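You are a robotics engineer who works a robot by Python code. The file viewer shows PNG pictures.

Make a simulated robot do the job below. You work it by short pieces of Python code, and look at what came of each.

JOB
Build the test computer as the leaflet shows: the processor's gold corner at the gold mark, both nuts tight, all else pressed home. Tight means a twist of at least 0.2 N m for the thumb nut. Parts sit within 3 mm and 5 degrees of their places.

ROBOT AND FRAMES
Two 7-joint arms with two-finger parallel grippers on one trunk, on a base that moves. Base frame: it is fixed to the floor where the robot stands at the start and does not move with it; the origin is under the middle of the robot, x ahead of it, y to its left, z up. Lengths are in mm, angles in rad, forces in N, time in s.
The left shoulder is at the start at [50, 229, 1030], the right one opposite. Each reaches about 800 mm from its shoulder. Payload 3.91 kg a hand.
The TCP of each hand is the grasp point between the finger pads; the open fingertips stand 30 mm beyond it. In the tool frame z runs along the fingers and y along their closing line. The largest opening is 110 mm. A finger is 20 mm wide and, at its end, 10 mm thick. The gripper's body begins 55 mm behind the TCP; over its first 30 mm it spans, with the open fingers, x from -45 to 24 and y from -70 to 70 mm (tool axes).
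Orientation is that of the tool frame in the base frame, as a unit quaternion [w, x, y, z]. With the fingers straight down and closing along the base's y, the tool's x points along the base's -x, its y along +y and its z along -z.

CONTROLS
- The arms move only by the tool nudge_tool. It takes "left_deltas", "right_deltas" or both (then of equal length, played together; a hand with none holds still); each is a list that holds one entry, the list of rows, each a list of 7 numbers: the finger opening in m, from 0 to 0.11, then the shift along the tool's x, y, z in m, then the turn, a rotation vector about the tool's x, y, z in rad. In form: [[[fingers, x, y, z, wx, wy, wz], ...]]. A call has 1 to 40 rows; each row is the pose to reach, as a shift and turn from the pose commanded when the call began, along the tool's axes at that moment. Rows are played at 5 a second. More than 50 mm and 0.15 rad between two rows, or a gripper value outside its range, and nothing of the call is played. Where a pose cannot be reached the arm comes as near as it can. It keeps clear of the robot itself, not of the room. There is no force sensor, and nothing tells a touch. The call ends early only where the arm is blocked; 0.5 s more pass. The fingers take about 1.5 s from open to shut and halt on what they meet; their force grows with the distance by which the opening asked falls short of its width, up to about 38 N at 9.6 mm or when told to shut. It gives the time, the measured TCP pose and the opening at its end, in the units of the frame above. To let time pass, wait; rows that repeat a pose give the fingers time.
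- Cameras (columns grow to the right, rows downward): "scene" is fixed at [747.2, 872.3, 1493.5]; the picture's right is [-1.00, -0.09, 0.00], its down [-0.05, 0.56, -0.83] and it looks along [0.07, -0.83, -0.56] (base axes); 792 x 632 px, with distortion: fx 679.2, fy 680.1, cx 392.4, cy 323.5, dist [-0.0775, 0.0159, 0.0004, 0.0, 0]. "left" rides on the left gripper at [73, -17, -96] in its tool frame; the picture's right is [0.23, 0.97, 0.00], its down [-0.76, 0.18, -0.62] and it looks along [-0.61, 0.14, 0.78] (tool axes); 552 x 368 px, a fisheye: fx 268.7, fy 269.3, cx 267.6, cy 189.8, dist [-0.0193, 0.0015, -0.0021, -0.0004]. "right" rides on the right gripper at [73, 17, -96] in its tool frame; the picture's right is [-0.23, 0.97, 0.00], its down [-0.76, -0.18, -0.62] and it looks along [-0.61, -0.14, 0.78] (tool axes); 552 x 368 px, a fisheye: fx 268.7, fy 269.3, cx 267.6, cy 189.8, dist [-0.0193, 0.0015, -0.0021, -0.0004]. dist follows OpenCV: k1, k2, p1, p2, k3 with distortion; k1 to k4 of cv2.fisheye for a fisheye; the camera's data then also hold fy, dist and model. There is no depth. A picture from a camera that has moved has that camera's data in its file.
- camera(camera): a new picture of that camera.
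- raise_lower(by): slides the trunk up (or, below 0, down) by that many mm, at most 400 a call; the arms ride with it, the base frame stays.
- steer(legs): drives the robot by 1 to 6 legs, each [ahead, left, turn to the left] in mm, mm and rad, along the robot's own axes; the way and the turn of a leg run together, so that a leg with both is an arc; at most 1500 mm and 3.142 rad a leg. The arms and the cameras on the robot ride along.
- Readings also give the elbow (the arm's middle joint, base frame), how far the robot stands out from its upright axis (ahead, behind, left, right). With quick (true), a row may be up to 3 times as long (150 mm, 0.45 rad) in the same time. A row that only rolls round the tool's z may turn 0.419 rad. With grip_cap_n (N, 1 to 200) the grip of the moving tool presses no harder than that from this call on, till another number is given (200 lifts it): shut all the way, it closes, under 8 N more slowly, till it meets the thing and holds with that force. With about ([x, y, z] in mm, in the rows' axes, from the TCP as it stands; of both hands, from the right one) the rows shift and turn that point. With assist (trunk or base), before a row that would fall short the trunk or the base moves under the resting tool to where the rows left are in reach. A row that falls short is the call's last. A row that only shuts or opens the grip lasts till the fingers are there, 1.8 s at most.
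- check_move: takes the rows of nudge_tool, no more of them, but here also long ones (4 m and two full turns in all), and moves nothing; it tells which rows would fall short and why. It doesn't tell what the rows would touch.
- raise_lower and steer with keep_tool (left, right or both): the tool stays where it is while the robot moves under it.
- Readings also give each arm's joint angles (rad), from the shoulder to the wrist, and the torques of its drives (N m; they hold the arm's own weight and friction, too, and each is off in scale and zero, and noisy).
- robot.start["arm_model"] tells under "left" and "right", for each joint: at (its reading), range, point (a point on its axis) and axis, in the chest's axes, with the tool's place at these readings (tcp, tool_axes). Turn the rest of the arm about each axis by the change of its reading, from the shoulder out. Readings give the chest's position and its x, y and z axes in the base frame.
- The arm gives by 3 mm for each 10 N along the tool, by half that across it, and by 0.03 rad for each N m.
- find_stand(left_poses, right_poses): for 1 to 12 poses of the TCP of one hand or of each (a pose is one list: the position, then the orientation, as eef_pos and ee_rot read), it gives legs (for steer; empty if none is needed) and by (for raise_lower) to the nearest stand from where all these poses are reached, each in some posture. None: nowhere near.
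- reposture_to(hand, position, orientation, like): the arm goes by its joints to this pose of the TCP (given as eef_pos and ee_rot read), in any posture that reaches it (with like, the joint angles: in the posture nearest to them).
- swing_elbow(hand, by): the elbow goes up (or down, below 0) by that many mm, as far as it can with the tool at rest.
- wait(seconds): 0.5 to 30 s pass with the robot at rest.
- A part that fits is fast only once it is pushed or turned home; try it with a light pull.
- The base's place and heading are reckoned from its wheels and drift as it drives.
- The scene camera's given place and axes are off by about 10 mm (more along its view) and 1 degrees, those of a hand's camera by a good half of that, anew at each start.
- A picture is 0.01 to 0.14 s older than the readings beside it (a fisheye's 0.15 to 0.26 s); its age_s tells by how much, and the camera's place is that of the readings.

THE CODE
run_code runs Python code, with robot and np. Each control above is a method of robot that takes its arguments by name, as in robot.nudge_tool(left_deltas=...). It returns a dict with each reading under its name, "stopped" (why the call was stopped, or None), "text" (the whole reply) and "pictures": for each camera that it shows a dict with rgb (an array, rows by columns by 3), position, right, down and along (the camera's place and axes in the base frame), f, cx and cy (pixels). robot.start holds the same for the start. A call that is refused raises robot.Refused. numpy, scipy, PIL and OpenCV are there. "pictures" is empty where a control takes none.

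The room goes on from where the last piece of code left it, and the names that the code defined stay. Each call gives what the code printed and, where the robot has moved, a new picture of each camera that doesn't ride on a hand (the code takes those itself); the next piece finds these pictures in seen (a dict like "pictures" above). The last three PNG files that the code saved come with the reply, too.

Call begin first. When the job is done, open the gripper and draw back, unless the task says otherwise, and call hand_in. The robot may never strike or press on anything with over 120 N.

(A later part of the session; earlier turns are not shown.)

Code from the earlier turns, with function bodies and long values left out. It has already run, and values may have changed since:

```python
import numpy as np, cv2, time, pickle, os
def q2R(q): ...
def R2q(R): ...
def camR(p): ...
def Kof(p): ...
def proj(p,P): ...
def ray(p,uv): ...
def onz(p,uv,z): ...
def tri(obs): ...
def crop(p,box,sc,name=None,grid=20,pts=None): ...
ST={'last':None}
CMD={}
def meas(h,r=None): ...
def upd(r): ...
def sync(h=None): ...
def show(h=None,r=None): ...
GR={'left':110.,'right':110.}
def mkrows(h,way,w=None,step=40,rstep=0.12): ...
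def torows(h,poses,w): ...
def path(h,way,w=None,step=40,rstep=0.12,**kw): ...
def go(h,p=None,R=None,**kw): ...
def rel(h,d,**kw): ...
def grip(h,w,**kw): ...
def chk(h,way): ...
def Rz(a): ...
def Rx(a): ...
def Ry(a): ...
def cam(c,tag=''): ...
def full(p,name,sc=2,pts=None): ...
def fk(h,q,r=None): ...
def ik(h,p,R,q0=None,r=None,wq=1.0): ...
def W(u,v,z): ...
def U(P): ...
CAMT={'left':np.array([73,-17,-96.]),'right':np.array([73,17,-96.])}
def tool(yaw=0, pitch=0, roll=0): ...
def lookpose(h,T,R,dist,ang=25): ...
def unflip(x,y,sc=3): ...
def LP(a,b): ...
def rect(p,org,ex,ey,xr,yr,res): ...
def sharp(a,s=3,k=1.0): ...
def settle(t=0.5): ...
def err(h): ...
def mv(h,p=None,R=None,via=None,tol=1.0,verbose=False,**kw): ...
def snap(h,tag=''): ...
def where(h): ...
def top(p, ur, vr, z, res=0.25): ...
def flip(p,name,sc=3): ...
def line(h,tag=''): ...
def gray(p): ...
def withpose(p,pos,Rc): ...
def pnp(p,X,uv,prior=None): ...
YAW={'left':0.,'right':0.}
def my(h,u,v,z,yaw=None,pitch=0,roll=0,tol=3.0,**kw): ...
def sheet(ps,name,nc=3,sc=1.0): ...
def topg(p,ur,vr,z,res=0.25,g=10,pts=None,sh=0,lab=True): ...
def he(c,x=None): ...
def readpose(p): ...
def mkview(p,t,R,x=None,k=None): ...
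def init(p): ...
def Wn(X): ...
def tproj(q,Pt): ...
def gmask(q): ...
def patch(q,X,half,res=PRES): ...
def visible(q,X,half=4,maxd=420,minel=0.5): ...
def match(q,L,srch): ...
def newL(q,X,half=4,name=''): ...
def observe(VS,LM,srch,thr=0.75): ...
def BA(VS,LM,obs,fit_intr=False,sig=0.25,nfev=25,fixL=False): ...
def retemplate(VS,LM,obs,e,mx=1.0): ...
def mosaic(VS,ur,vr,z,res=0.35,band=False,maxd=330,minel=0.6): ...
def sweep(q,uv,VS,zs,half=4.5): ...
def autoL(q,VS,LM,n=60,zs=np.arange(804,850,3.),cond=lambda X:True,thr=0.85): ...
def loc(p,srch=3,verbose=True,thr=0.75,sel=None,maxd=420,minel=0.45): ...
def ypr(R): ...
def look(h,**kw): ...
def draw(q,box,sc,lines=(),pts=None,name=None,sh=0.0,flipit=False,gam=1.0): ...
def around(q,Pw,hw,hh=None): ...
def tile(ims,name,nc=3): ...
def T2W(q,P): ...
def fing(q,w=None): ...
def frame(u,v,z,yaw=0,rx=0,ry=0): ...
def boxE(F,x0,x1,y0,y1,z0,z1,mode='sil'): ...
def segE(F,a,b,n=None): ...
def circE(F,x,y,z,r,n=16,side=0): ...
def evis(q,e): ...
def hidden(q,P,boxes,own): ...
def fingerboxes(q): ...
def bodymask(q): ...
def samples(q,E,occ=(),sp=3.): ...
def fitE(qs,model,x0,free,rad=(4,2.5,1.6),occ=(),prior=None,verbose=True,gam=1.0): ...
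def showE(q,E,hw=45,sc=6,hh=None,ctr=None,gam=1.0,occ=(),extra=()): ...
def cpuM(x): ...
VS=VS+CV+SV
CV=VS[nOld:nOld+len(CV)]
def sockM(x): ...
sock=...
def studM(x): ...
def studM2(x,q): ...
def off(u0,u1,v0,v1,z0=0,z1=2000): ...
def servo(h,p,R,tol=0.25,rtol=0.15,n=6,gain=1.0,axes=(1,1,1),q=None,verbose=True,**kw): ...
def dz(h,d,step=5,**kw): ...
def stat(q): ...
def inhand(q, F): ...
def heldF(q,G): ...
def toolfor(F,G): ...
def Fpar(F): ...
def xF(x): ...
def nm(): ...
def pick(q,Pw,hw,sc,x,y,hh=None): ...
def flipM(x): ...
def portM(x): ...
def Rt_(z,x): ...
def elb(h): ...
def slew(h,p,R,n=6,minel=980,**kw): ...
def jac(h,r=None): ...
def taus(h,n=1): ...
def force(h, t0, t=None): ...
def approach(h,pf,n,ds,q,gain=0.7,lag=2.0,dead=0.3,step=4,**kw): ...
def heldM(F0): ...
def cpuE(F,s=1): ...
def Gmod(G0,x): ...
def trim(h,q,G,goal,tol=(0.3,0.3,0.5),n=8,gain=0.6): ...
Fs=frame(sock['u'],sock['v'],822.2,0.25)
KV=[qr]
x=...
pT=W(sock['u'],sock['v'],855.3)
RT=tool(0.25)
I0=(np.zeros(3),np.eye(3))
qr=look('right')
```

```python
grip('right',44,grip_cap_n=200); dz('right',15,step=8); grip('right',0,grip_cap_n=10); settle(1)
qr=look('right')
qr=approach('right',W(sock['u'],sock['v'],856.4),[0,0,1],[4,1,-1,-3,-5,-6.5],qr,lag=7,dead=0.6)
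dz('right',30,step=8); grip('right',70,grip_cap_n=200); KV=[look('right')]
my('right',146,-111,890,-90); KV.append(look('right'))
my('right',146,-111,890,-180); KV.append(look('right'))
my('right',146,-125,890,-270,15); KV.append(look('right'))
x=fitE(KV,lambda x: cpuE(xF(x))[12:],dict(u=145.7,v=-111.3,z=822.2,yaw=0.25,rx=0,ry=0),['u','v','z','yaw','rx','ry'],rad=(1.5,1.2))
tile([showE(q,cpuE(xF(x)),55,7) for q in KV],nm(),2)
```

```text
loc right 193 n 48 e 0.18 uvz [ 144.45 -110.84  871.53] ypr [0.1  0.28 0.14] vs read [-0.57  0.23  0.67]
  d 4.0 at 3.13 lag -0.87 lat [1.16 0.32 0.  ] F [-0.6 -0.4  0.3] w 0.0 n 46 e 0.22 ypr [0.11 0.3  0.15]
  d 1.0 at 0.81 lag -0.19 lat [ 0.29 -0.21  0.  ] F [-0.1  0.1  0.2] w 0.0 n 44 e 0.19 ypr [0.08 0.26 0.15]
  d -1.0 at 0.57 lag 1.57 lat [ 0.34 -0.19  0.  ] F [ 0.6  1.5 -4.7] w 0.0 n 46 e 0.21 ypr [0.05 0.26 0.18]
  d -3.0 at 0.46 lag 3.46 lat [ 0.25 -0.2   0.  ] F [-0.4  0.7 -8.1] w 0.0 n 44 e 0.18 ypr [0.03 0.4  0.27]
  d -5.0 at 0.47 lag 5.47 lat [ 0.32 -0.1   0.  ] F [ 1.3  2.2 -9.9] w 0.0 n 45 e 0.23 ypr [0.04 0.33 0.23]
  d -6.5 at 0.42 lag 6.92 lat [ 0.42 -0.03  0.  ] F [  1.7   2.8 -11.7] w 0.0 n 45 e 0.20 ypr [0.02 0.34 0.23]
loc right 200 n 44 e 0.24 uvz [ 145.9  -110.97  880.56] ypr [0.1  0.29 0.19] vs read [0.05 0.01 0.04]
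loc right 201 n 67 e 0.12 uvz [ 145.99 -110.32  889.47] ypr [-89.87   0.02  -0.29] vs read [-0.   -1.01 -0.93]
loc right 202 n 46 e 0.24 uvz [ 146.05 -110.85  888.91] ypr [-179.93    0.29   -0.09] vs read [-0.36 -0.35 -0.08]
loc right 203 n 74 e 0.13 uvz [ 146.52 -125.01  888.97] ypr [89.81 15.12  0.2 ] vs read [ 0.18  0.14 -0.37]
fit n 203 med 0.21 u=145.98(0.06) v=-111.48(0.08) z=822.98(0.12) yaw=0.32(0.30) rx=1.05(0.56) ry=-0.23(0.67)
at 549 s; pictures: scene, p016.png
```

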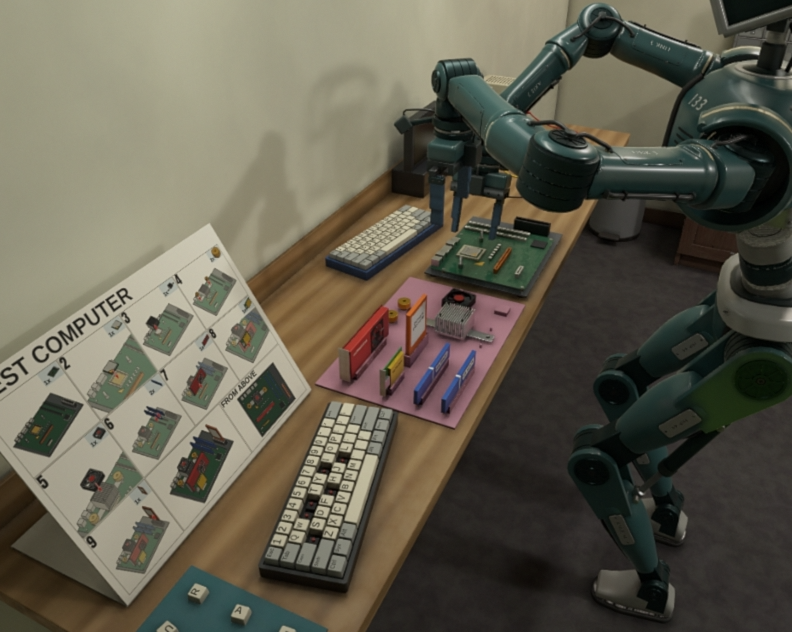

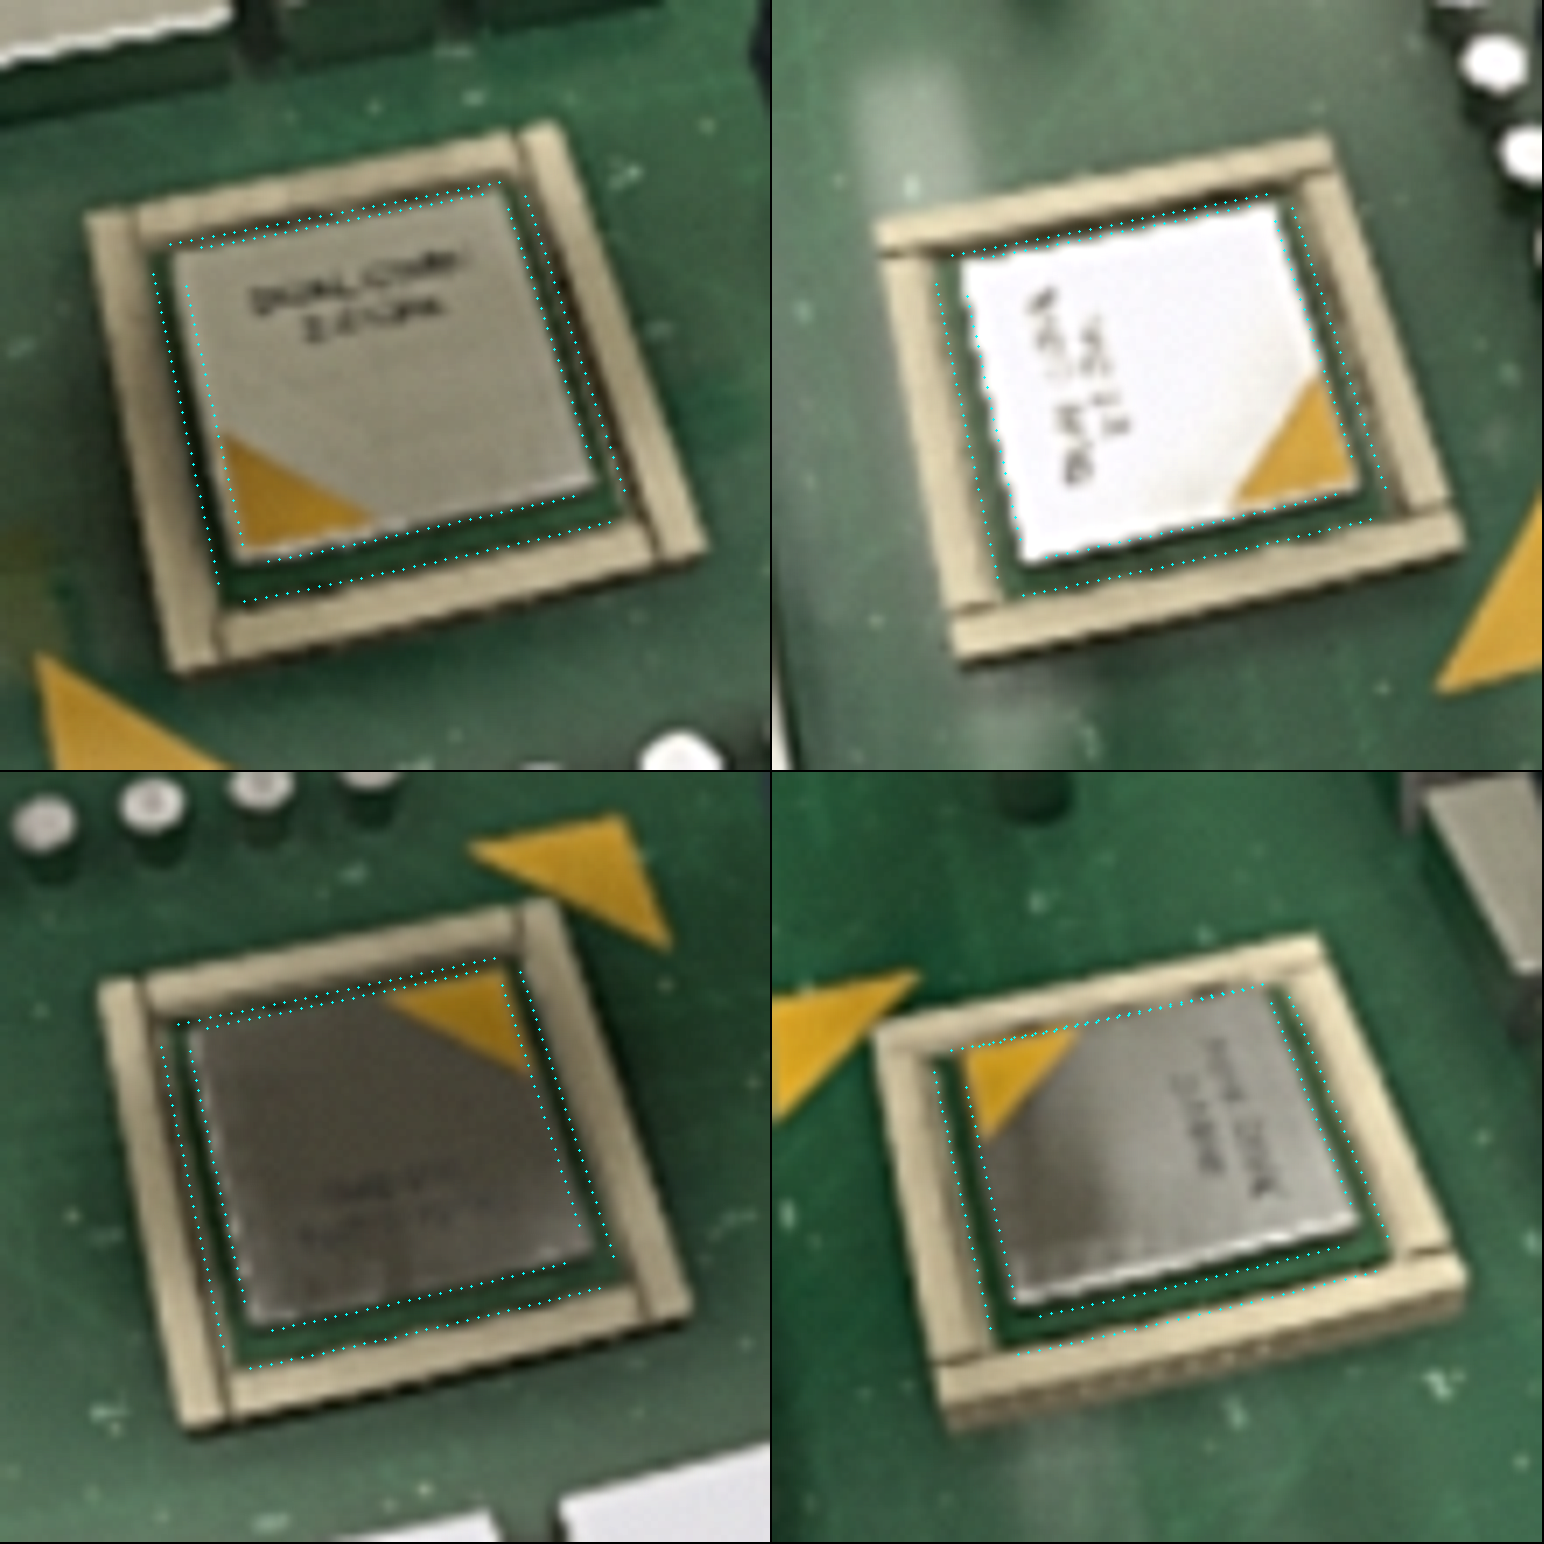

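```python
my('right',140,-200,960,-270,0); my('right',110,-360,980,-280,30); grip('right',110)
HVw=[]
for u,v,z,yaw,pi in [(83,120,965,180,0),(83,110,915,90,0),(95,120,935,0,0),(40,115,925,0,0)]:
    if yaw==180: my('left',100,90,990,180)
    my('left',u,v,z,yaw,pi); HVw.append(look('left'))
def hsE(F,x,holes=True):
    E=boxE(F,-x['a'],x['a'],-x['b'],x['b'],x['z0'],x['z1'])+boxE(F,-x['L'],x['L'],-x['w'],x['w'],x['b0'],x['b1'])
    if holes:
        for s in (-1,1): E+=circE(F,s*x['hp'],0,x['b1'],x['r'],10)
    return E
hsM=lambda x: hsE(xF(x),x)
qs=HVw+[CV[i] for i in (4,5,6,7)]
hs=dict(u=83,v=142.3,z=805,yaw=0.7,a=26,b=25,z0=6,z1=39,L=72,w=9.5,b0=2,b1=5,hp=62,r=3.8)
tile([showE(q,hsM(hs),110,3.5,80) for q in qs],nm(),2)
```

```text
loc left 204 n 50 e 0.22 uvz [ 81.48 119.59 963.97] ypr [-179.95    0.15   -0.07] vs read [ 0.22  0.04 -0.52]
loc left 205 n 14 e 0.34 uvz [ 83.23 109.43 913.92] ypr [90.13 -0.03  0.18] vs read [-0.16 -0.73  0.09]
loc left 206 n 39 e 0.20 uvz [ 95.56 119.42 933.78] ypr [ 0.24 -0.02 -0.02] vs read [ 0.28 -0.95 -0.4 ]
loc left 207 n 37 e 0.25 uvz [ 39.84 115.37 924.2 ] ypr [-0.21  0.09 -0.06] vs read [-0.21 -0.16 -0.06]
at 566 s; pictures: scene
```

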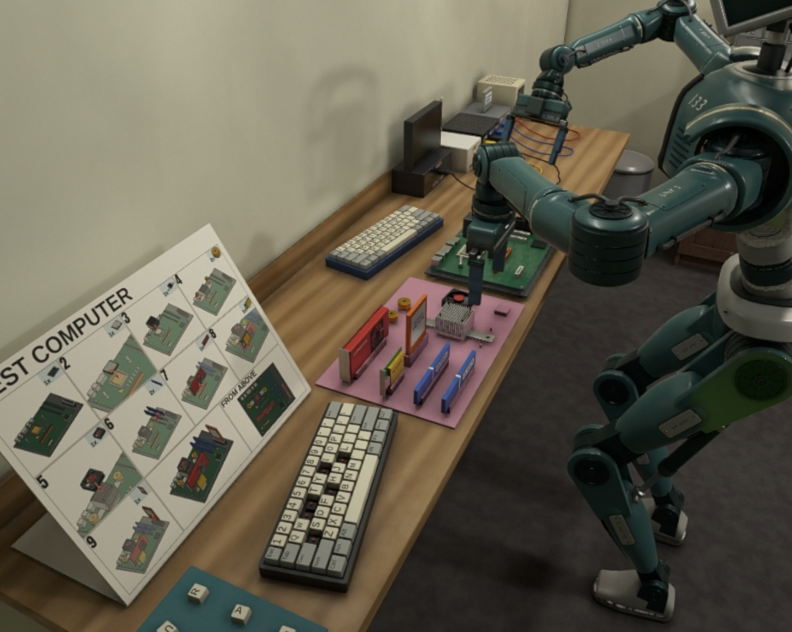

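View /workdir/runs/start0/p017.png

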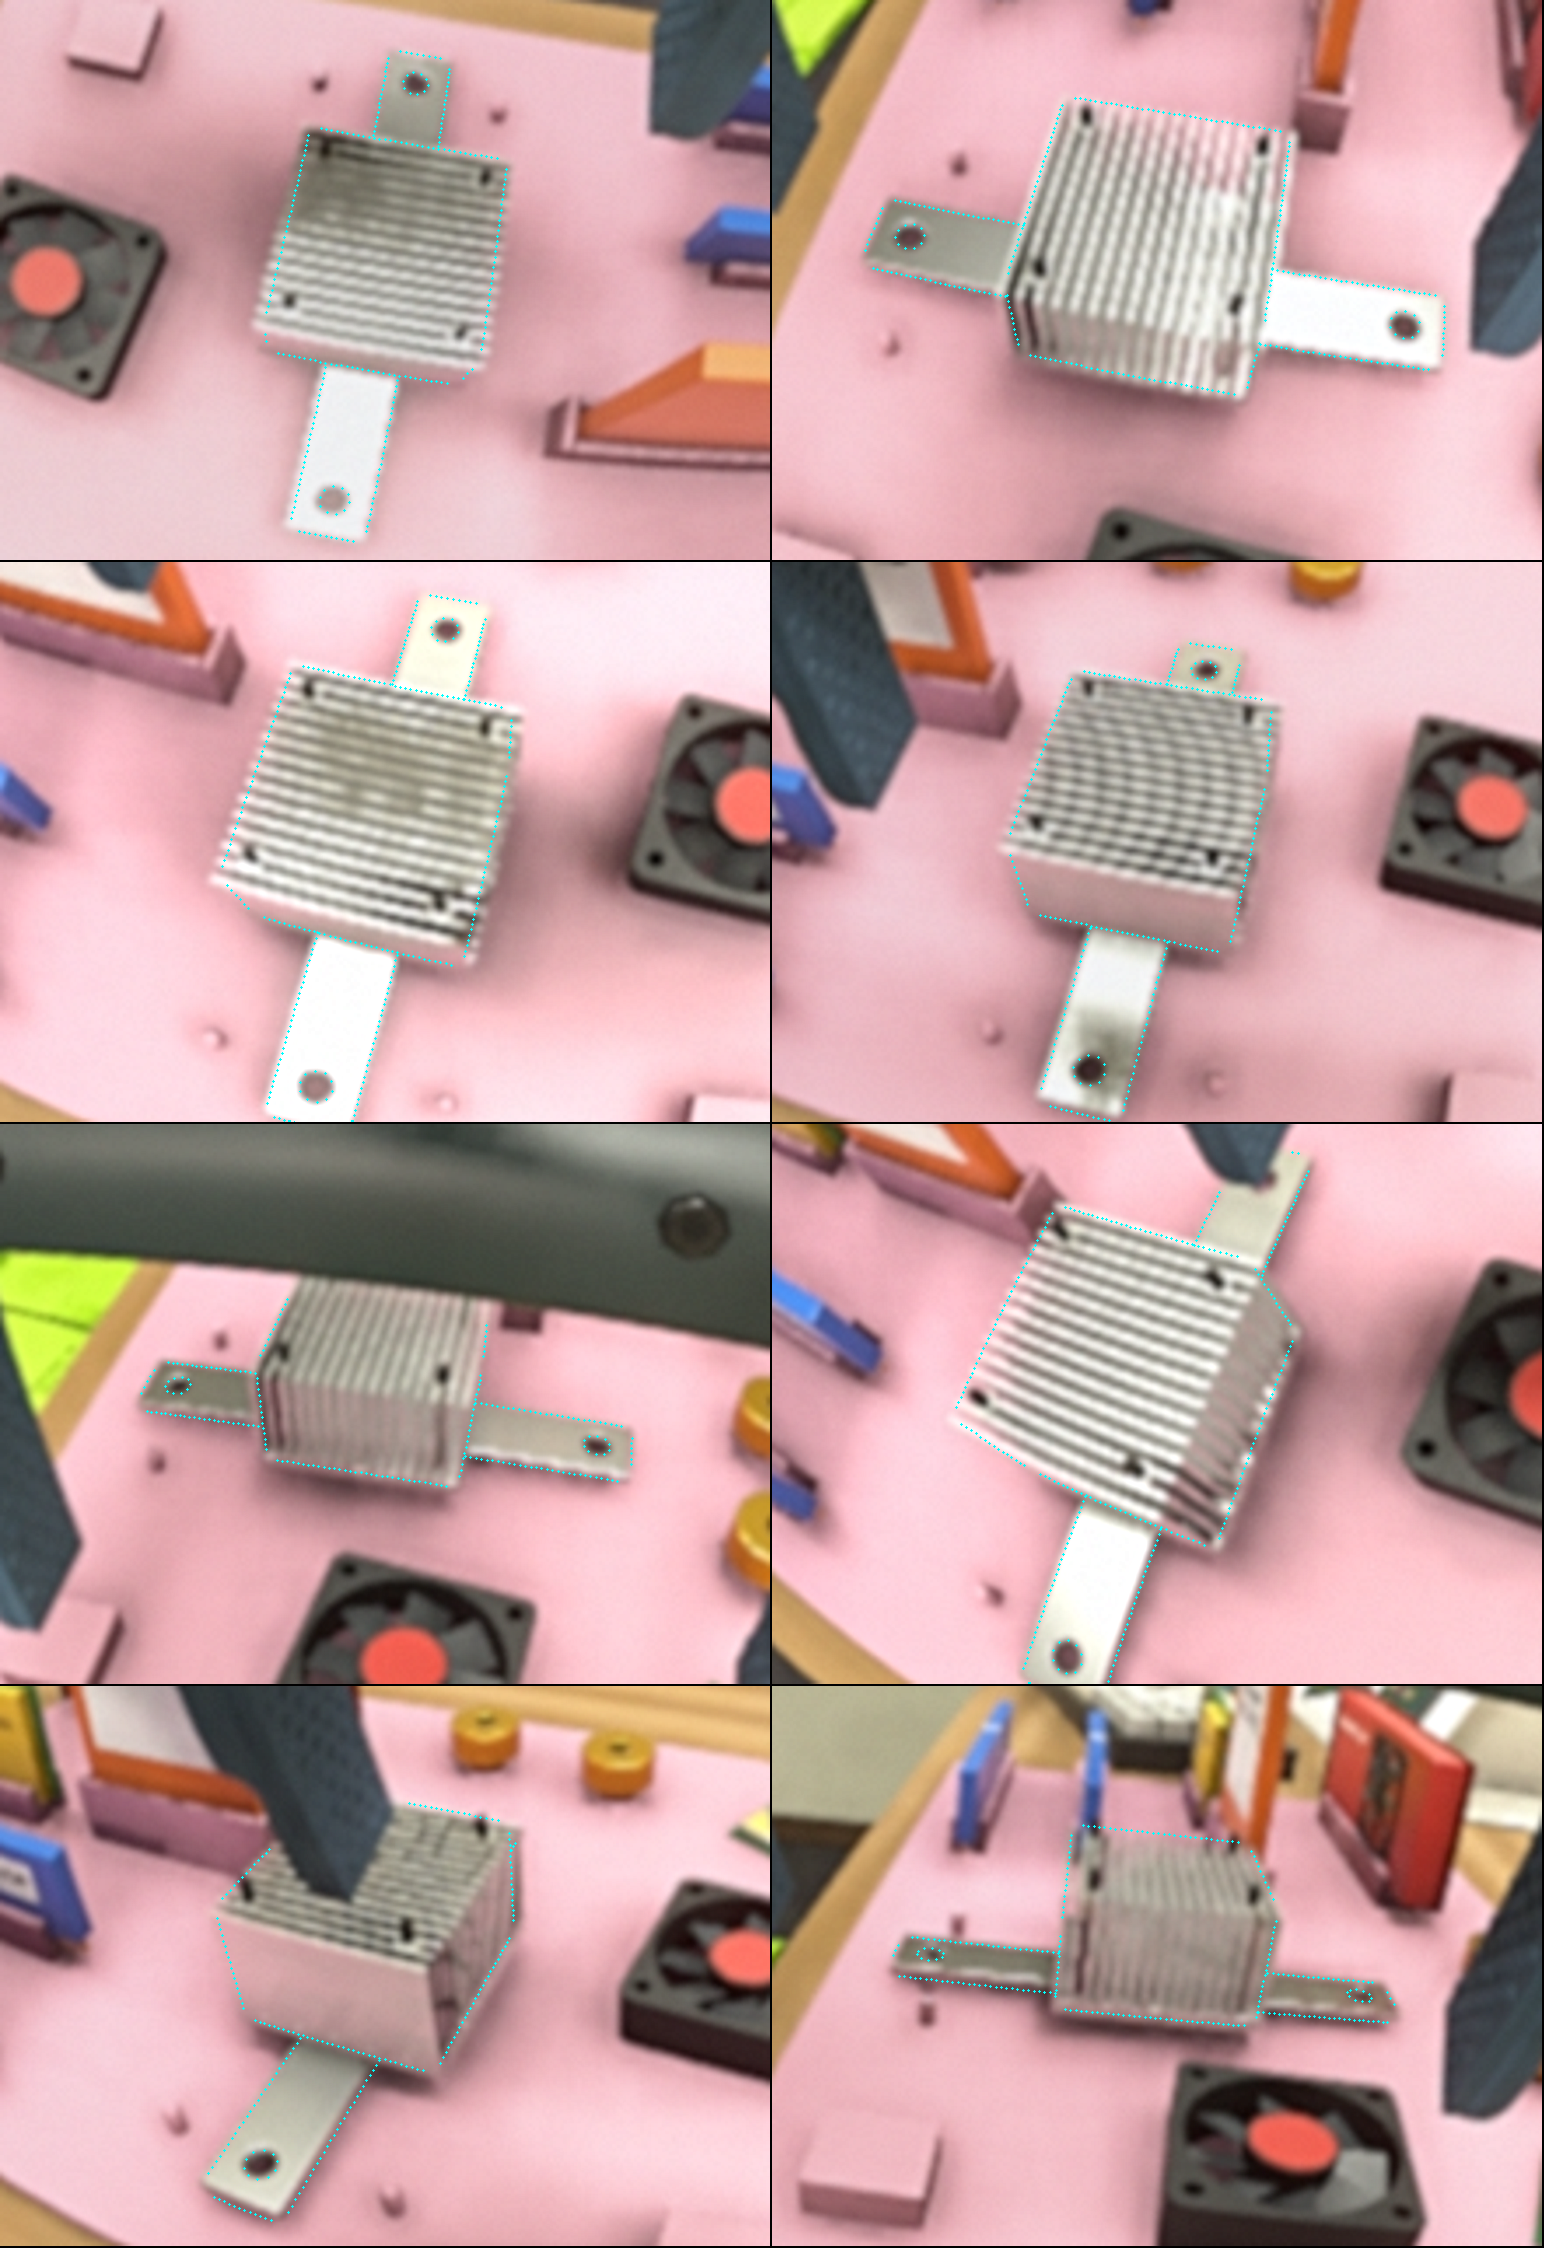

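```python
hs=fitE(qs,hsM,dict(hs,b=26),['u','v','yaw','a','b','z0','z1','L','w','b0','b1','hp','r'],rad=(2.5,1.5,1.2))
def nutE(F,x,q=None):
    E=circE(F,0,0,x['z1'],x['R'],24,side=1)+circE(F,0,0,x['z0'],x['R'],24,side=-1)+circE(F,0,0,x['z1'],x['r'],10)
    if q is not None:
        c,R=F; d=R.T@(q['position']-c); d[2]=0; d/=np.linalg.norm(d); n=np.array([-d[1],d[0],0])
        for s in (-1,1): E+=segE(F,s*n*x['R']+[0,0,x['z0']],s*n*x['R']+[0,0,x['z1']])
    return E
nutM=lambda x,q: nutE(xF(x),x,q)[:48]+nutE(xF(x),x,q)[58:]
nuts=[]; ims=[]
for u0,v0 in ((194,114),(197,162)):
    qq=[q for q in CV+HVw+VS[15:24] if visible(q,(u0,v0,818),13,260,0.3)]
    n_=fitE(qq,nutM,dict(u=u0,v=v0,z=805,yaw=0,R=11.5,r=3.3,z0=4,z1=17),['u','v','R','z0','z1'],rad=(3,2,1.5)); nuts.append(n_)
    ims+=[showE(q,nutE(xF(n_),n_,q),27,7) for q in qq[:8]]
tile(ims,nm(),4)
def fanE(F,x):
    E=boxE(F,-x['a'],x['a'],-x['a'],x['a'],0,x['h'])
    for k in (8,9,10,11): E[k]['skip']=True
    E+=circE(F,0,0,x['hh'],x['rh'],16)
    for s in (-1,1):
        for t in (-1,1): E+=circE(F,s*x['hp'],t*x['hp'],x['h'],x['r'],8)
    return E
fanM=lambda x: fanE(xF(x),x)
qq=[q for q in CV+HVw if visible(q,(108,58,818),26,260,0.3)]
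fan=fitE(qq,fanM,dict(u=108,v=59,z=805,yaw=-5,a=25,h=15,hh=15,rh=9,hp=20,r=1.7),['u','v','yaw','h'],rad=(4,3,2))
fan=fitE(qq,fanM,fan,['u','v','z','yaw','a','h','hh','rh','hp'],rad=(2,1.5))
tile([showE(q,fanM(fan),55,5,gam=0.7) for q in qq[:9]],nm(),3)
```

```text
fit n 1093 med 0.26 u=82.97(0.05) v=142.12(0.05) yaw=0.37(0.04) a=25.65(0.07) b=26.95(0.09) z0=5.74(0.16) z1=37.73(0.15) L=71.32(0.13) w=9.77(0.06) b0=4.26(0.14) b1=5.18(0.11) hp=61.95(0.10) r=3.49(0.07)
fit n 155 med 0.22 u=193.76(0.11) v=114.09(0.14) R=12.00(0.11) z0=6.12(0.26) z1=16.40(0.28)
fit n 81 med 0.17 u=197.17(0.14) v=162.35(0.32) R=12.17(0.15) z0=6.45(0.50) z1=16.41(0.42)
fit n 1017 med 0.30 u=107.57(0.04) v=57.15(0.04) yaw=-5.81(0.10) h=14.25(0.06)
fit n 959 med 0.16 u=107.60(0.03) v=57.05(0.04) z=805.19(0.09) yaw=-5.81(0.08) a=24.70(0.04) h=14.42(0.13) hh=13.86(0.18) rh=9.41(0.07) hp=19.98(0.04)
at 566 s; pictures: p018.png, p019.png
```

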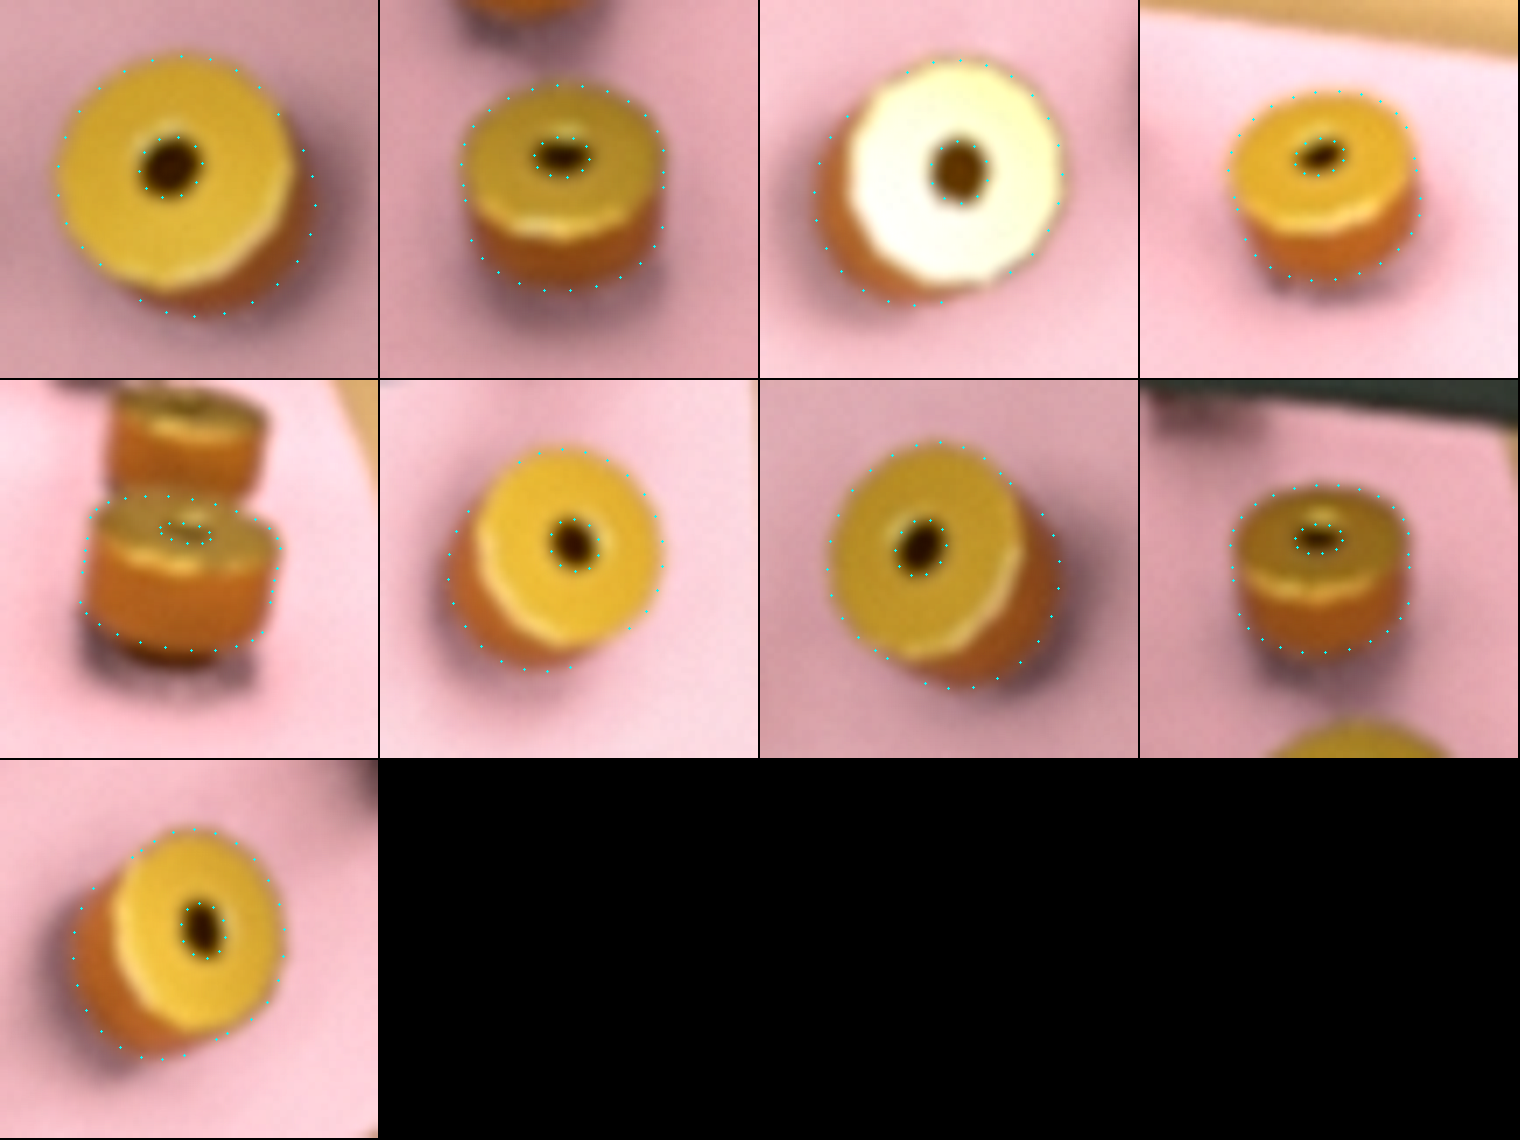

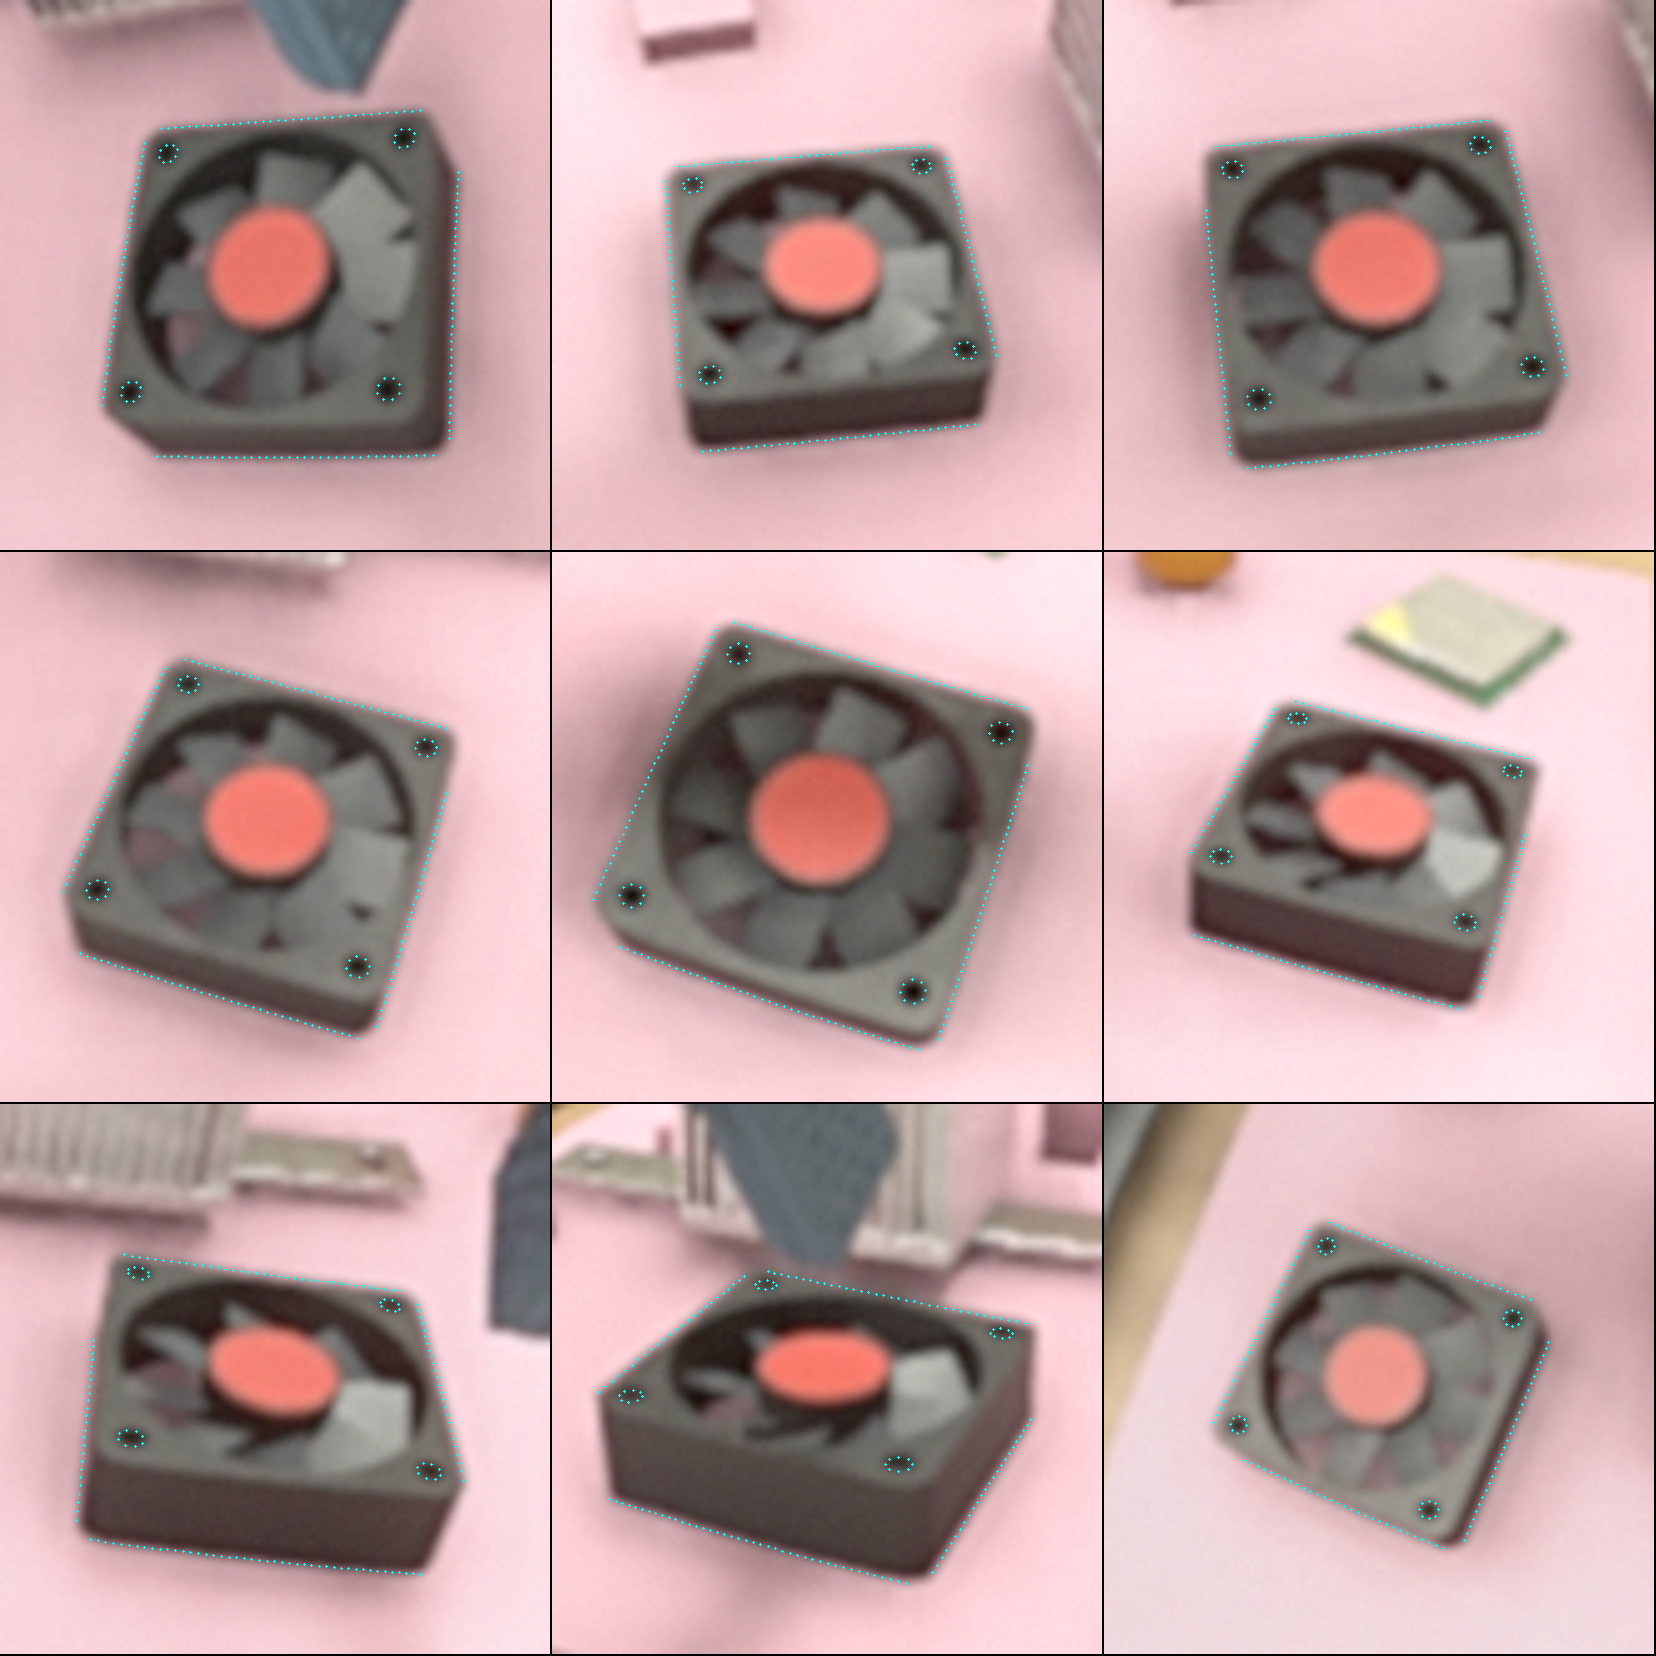

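```python
def bxM(x): 
    F=frame(x['u'],x['v'],0,x['yaw']); return boxE(F,-x['t'],x['t'],-x['L'],x['L'],x['z0'],x['z1'])
cards={'ram1':dict(u=21,v=294,yaw=0,t=3.5,L=66.5,z0=812,z1=840),'ram2':dict(u=65,v=294,yaw=0,t=3.5,L=66.5,z0=812,z1=840),'ssd':dict(u=117,v=233,yaw=0,t=3.5,L=35,z0=812,z1=908),'nic':dict(u=118,v=322,yaw=0,t=3,L=24,z0=815,z1=858),'gpu':dict(u=192,v=282,yaw=0,t=8,L=66,z0=815,z1=872)}
qs=VS[15:24]
ims=[]
for q in [qs[i] for i in (1,2,4,5,6,7)]:
    ims.append(showE(q,sum([bxM(c) for c in cards.values()],[]),135,3,100))
tile(ims,nm(),2)
```

```text
at 566 s; pictures: p020.png
```

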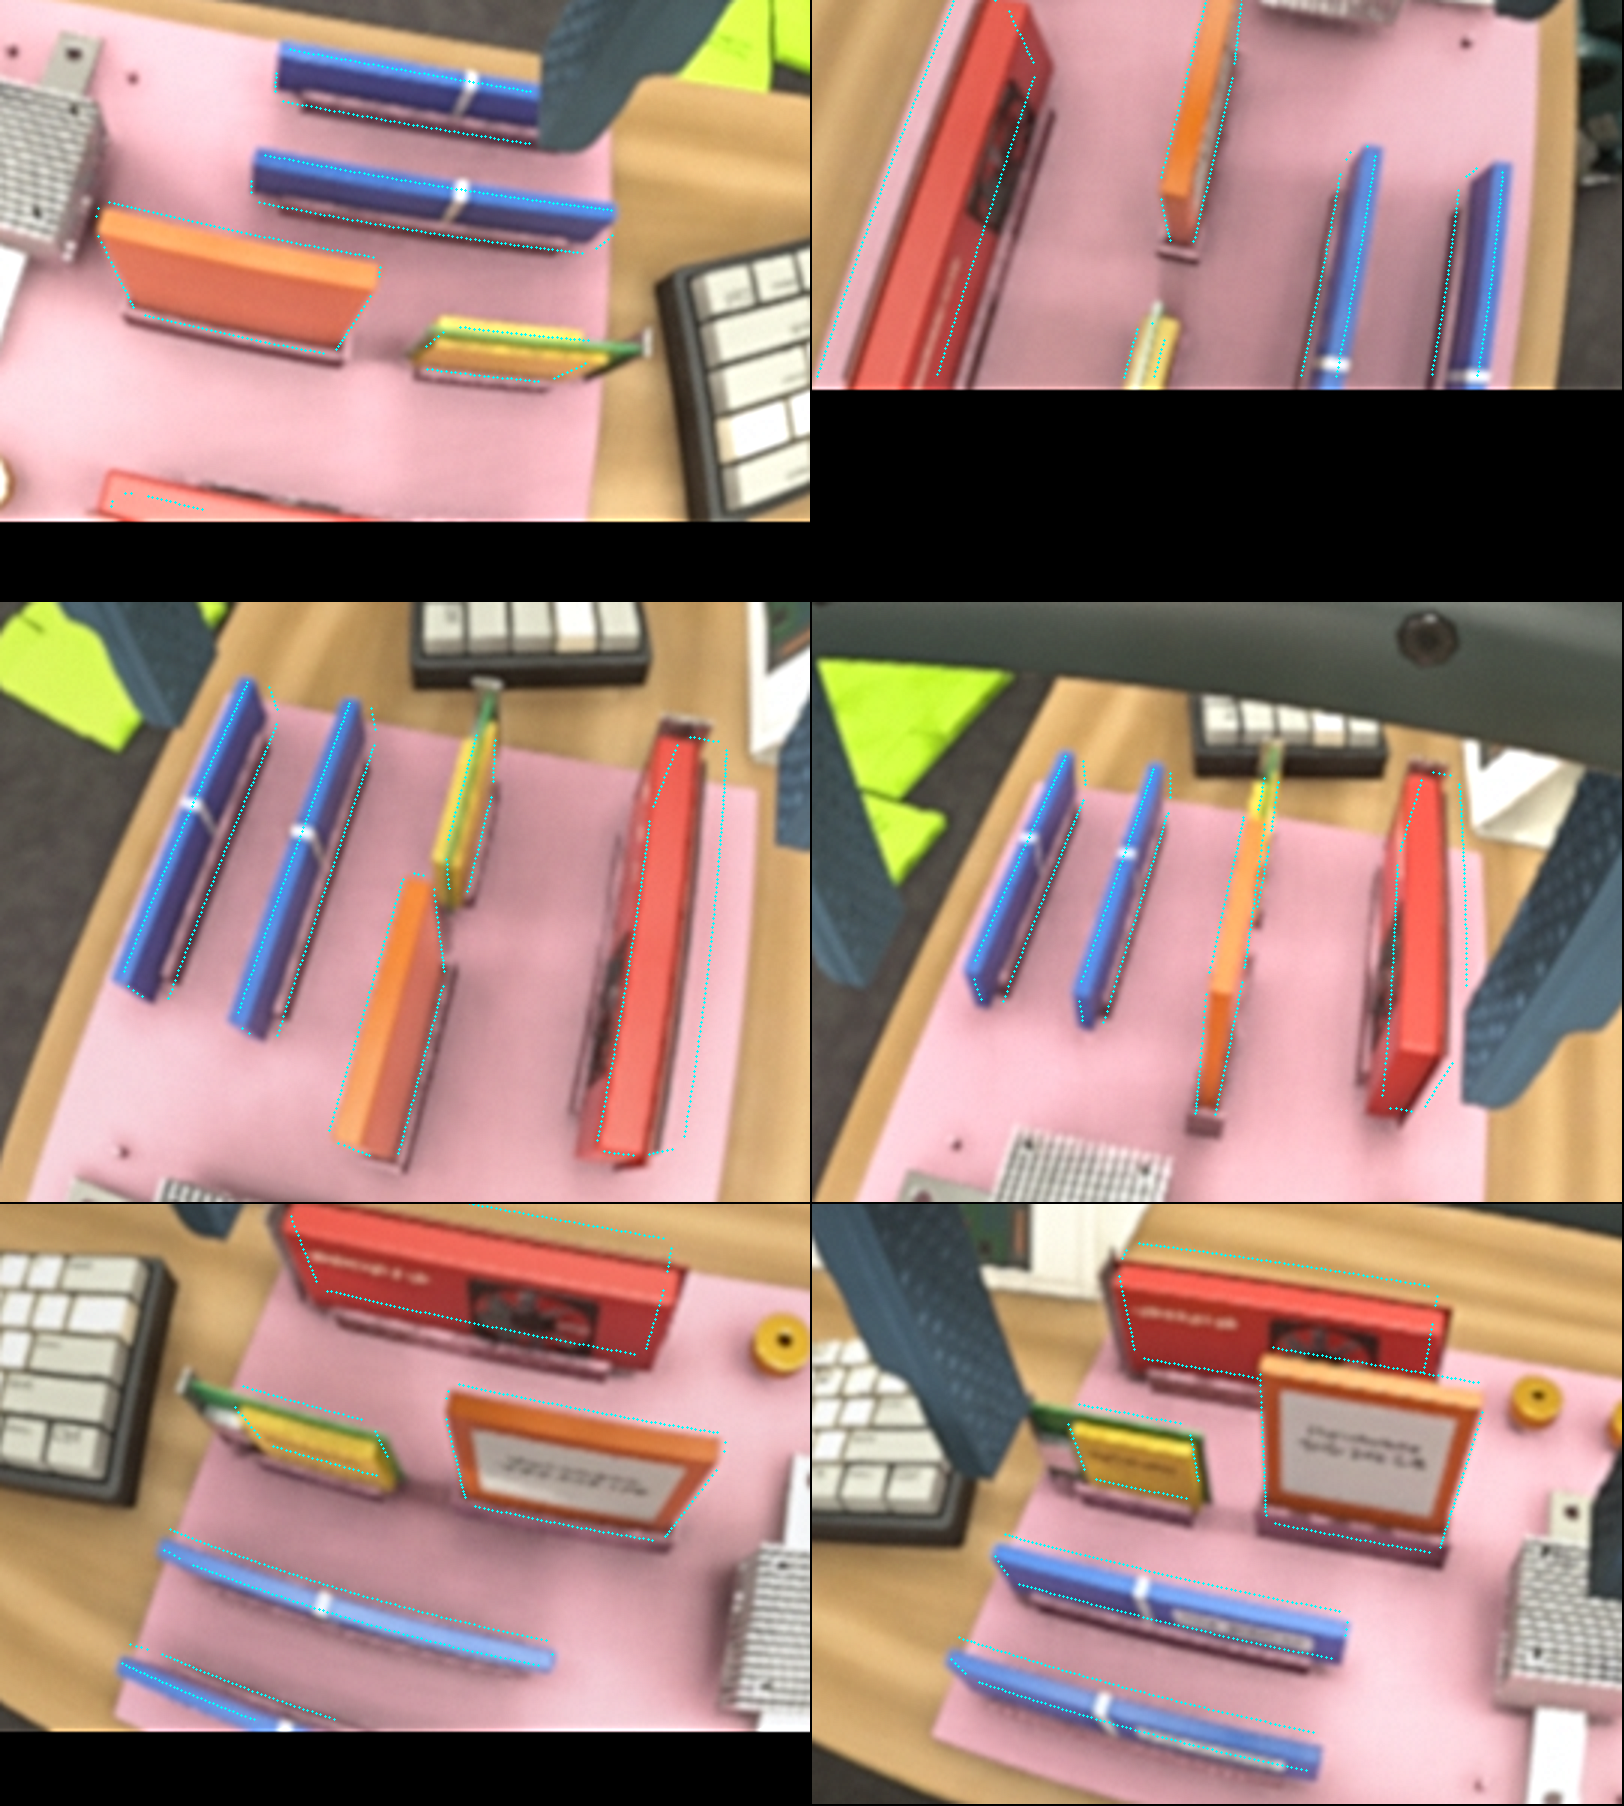

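```python
lib11=r'''
def gridbox(x0,x1,y0,y1,z0,z1,s=6):
    g=[np.linspace(a,b,max(2,int(np.ceil(abs(b-a)/s))+1)) for a,b in((x0,x1),(y0,y1),(z0,z1))]
    P=np.stack(np.meshgrid(*g,indexing='ij'),-1); m=np.ones(P.shape[:3],bool); m[1:-1,1:-1,1:-1]=False; return P[m]
def handpts(h,w):
    P={}; w=w/2
    P['finger']=np.concatenate([gridbox(-10,10,s*w,s*(w+t),z0,z1,4) for s in(-1,1) for t,z0,z1 in((10,4,30),(17,-55,4))])
    P['body']=np.concatenate([gridbox(-45,24,-72,72,-85,-55),gridbox(-62,32,-62,62,-135,-85),gridbox(-45,45,-45,45,-240,-135,10)])
    c=CAMT[h]; P['camera']=gridbox(c[0]-18,c[0]+22,c[1]-20,c[1]+20,c[2]-28,c[2]+14)
    return P
def clear(h,way,w=None,skip=(),held=None):
    P=handpts(h,GR[h] if w is None else w); best={}
    if held is not None: P['held']=held
    for p,R in [CMD[h]]+mkrows(h,way,None,8,0.08):
        for k,X in P.items():
            Y=U(X@R.T+p)
            for nme,b in OBS.items():
                if nme in skip: continue
                b=np.array(b,float).reshape(3,2); d=np.maximum(b[:,0]-Y,Y-b[:,1]); s=np.where((d<0).all(1),d.max(1),np.linalg.norm(np.maximum(d,0),axis=1)).min()
                if s<best.get((k,nme),1e9): best[(k,nme)]=s
    return [(k,round(float(v),1)) for k,v in sorted(best.items(),key=lambda t:t[1])[:3]]
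def ms(h,u,v,z,yaw=None,pitch=0,roll=0,mind=6,skip=(),held=None,w=None,**kw):
    y0=YAW[h]; yaw=y0 if yaw is None else yaw; p0=CMD[h][0]; p1=W(u,v,z)
    n=int(np.ceil(abs(yaw-y0)/60)); via=[(p0+(p1-p0)*i/n,tool(y0+(yaw-y0)*i/n,pitch,roll)) for i in range(1,n)]
    c=clear(h,via+[(p1,tool(yaw,pitch,roll))],w=max(GR[h],ST['last'][h+'_gripper_width']),skip=skip,held=held)
    if c[0][1]<mind: raise Exception('too close %s'%c)
    r=my(h,u,v,z,yaw,pitch,roll,**kw)
    if r.get('stopped'): raise Exception('stopped '+str(r['stopped']))
    return c
'''
open('lib11.py','w').write(lib11); exec(lib11)
OBS=dict(desk=(-30,500,-1200,900,700,805),board=(0,210,-300,-15,800,820),studL=(140,151,-55,-44,800,846),studR=(141,151,-179,-168,800,846),ports=(185,203,-155,-28,800,835),pcie=(70,81,-152,-54,800,832),pcie1=(24,35,-90,-54,800,832),ramslots=(58,200,-244,-210,800,828),dock=(20,104,-288,-262,800,843),caps=(98,106,-166,-98,800,828),sock=(121,170,-136,-87,800,827),
 kbd=(245,400,-250,70,800,842),kbd2=(-15,150,375,720,800,842),monitor=(300,480,-580,-380,800,1010),leaf=(225,420,380,810,800,900),leaf2=(275,420,380,810,900,990),leaf3=(325,420,380,810,990,1080),wall=(460,600,-1200,900,700,2000),
 hs=(57,109,115,169,800,848),fan=(80,135,30,85,800,820),nut1=(181,206,102,127,800,822),nut2=(185,210,150,175,800,822),ram1=(14,24,227,362,800,841),ram2=(58,68,227,362,800,841),ssd=(110,124,194,272,800,908),nic=(110,124,292,366,800,860),gpu=(175,197,208,356,800,874))
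print(clear('left',[(W(83,142,920),tool(0.37)),(W(83,142,852),tool(0.37))],w=66,skip=('hs',)))
print(clear('left',[(W(83,142,920),tool(90.37)),(W(83,142,852),tool(90.37))],w=66,skip=('hs',)))
```

```text
[(('body', 'ssd'), -1.0), (('finger', 'fan'), 14.1), (('finger', 'desk'), 17.0)]
[(('body', 'ssd'), 6.8), (('finger', 'desk'), 17.0), (('finger', 'ssd'), 41.7)]
at 566 s; pictures: none, as the robot has not moved
```

```python
print(ms('left',60,110,960,0)); grip('left',66); print(ms('left',hs['u'],125,960,90.37)); print(ms('left',hs['u'],hs['v'],890,90.37))
pT=W(hs['u'],hs['v'],855); RT=tool(90.37)
q=servo('left',pT+[0,0,32],RT,tol=0.6,rtol=0.35,gain=0.8,n=2)
q=approach('left',pT,[0,0,1],[15,5,0],q); stat(q); q0=q
grip('left',0,grip_cap_n=25); settle(1); qg=look('left'); stat(qg)
tile([showE(k,hsM(hs),150,4,100) for k in (q0,qg)],nm(),1)
```

```text
[(('finger', 'hs'), 47.5), (('finger', 'ssd'), 49.4), (('finger', 'ram1'), 71.8)]
[(('finger', 'ssd'), 61.4), (('finger', 'hs'), 82.0), (('finger', 'gpu'), 104.1)]
[(('finger', 'hs'), 13.8), (('body', 'ssd'), 37.6), (('finger', 'ssd'), 41.6)]
  servo 0 n 14 e 0.32 err [ 1.07 -1.35 -0.74] rot [-0.15  0.03  0.  ]
  servo 1 n 15 e 0.39 err [-0.8  -0.73 -0.76] rot [-0.13  0.05  0.01]
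  servo 2 n 12 e 0.48 err [ 0.44 -0.    0.52] rot [-0.12  0.01  0.01]
  d 15.0 at 15.56 lag 0.56 lat [-0.1  -0.18  0.  ] F [0.1 0.  0.1] w 65.4 n 12 e 0.50 ypr [90.35  0.16  0.08]
  d 5.0 at 4.34 lag -0.66 lat [ 0.78 -1.04  0.  ] F [-0.4  0.3  0.6] w 65.4 n 11 e 0.58 ypr [90.36  0.13  0.01]
  d 0.0 at 0.19 lag 0.19 lat [-0.06 -0.28  0.  ] F [-0.5 -0.7 -0. ] w 65.4 n 8 e 0.37 ypr [90.41  0.14  0.04]
  at [ 82.92 141.84 855.19] ypr [90.41  0.14  0.04] cmd-act [ 0.04 -0.65  2.13] w 65.4 n 8 e 0.37 tau [11.38, 2.17, 5.91, 0.71, -0.09, -0.09, 0.04]
loc left 214 n 9 e 0.19 uvz [ 83.09 141.7  855.38] ypr [90.39 -0.1  -0.01] vs read [ 0.49 -0.17 -0.85]
  at [ 83.09 141.7  855.38] ypr [90.39 -0.1  -0.01] cmd-act [-0.14 -0.52  1.94] w 53.4 n 9 e 0.19 tau [11.09, 2.25, 5.9, 0.66, -0.14, -0.15, 0.08]
at 583 s; pictures: scene, p021.png
```

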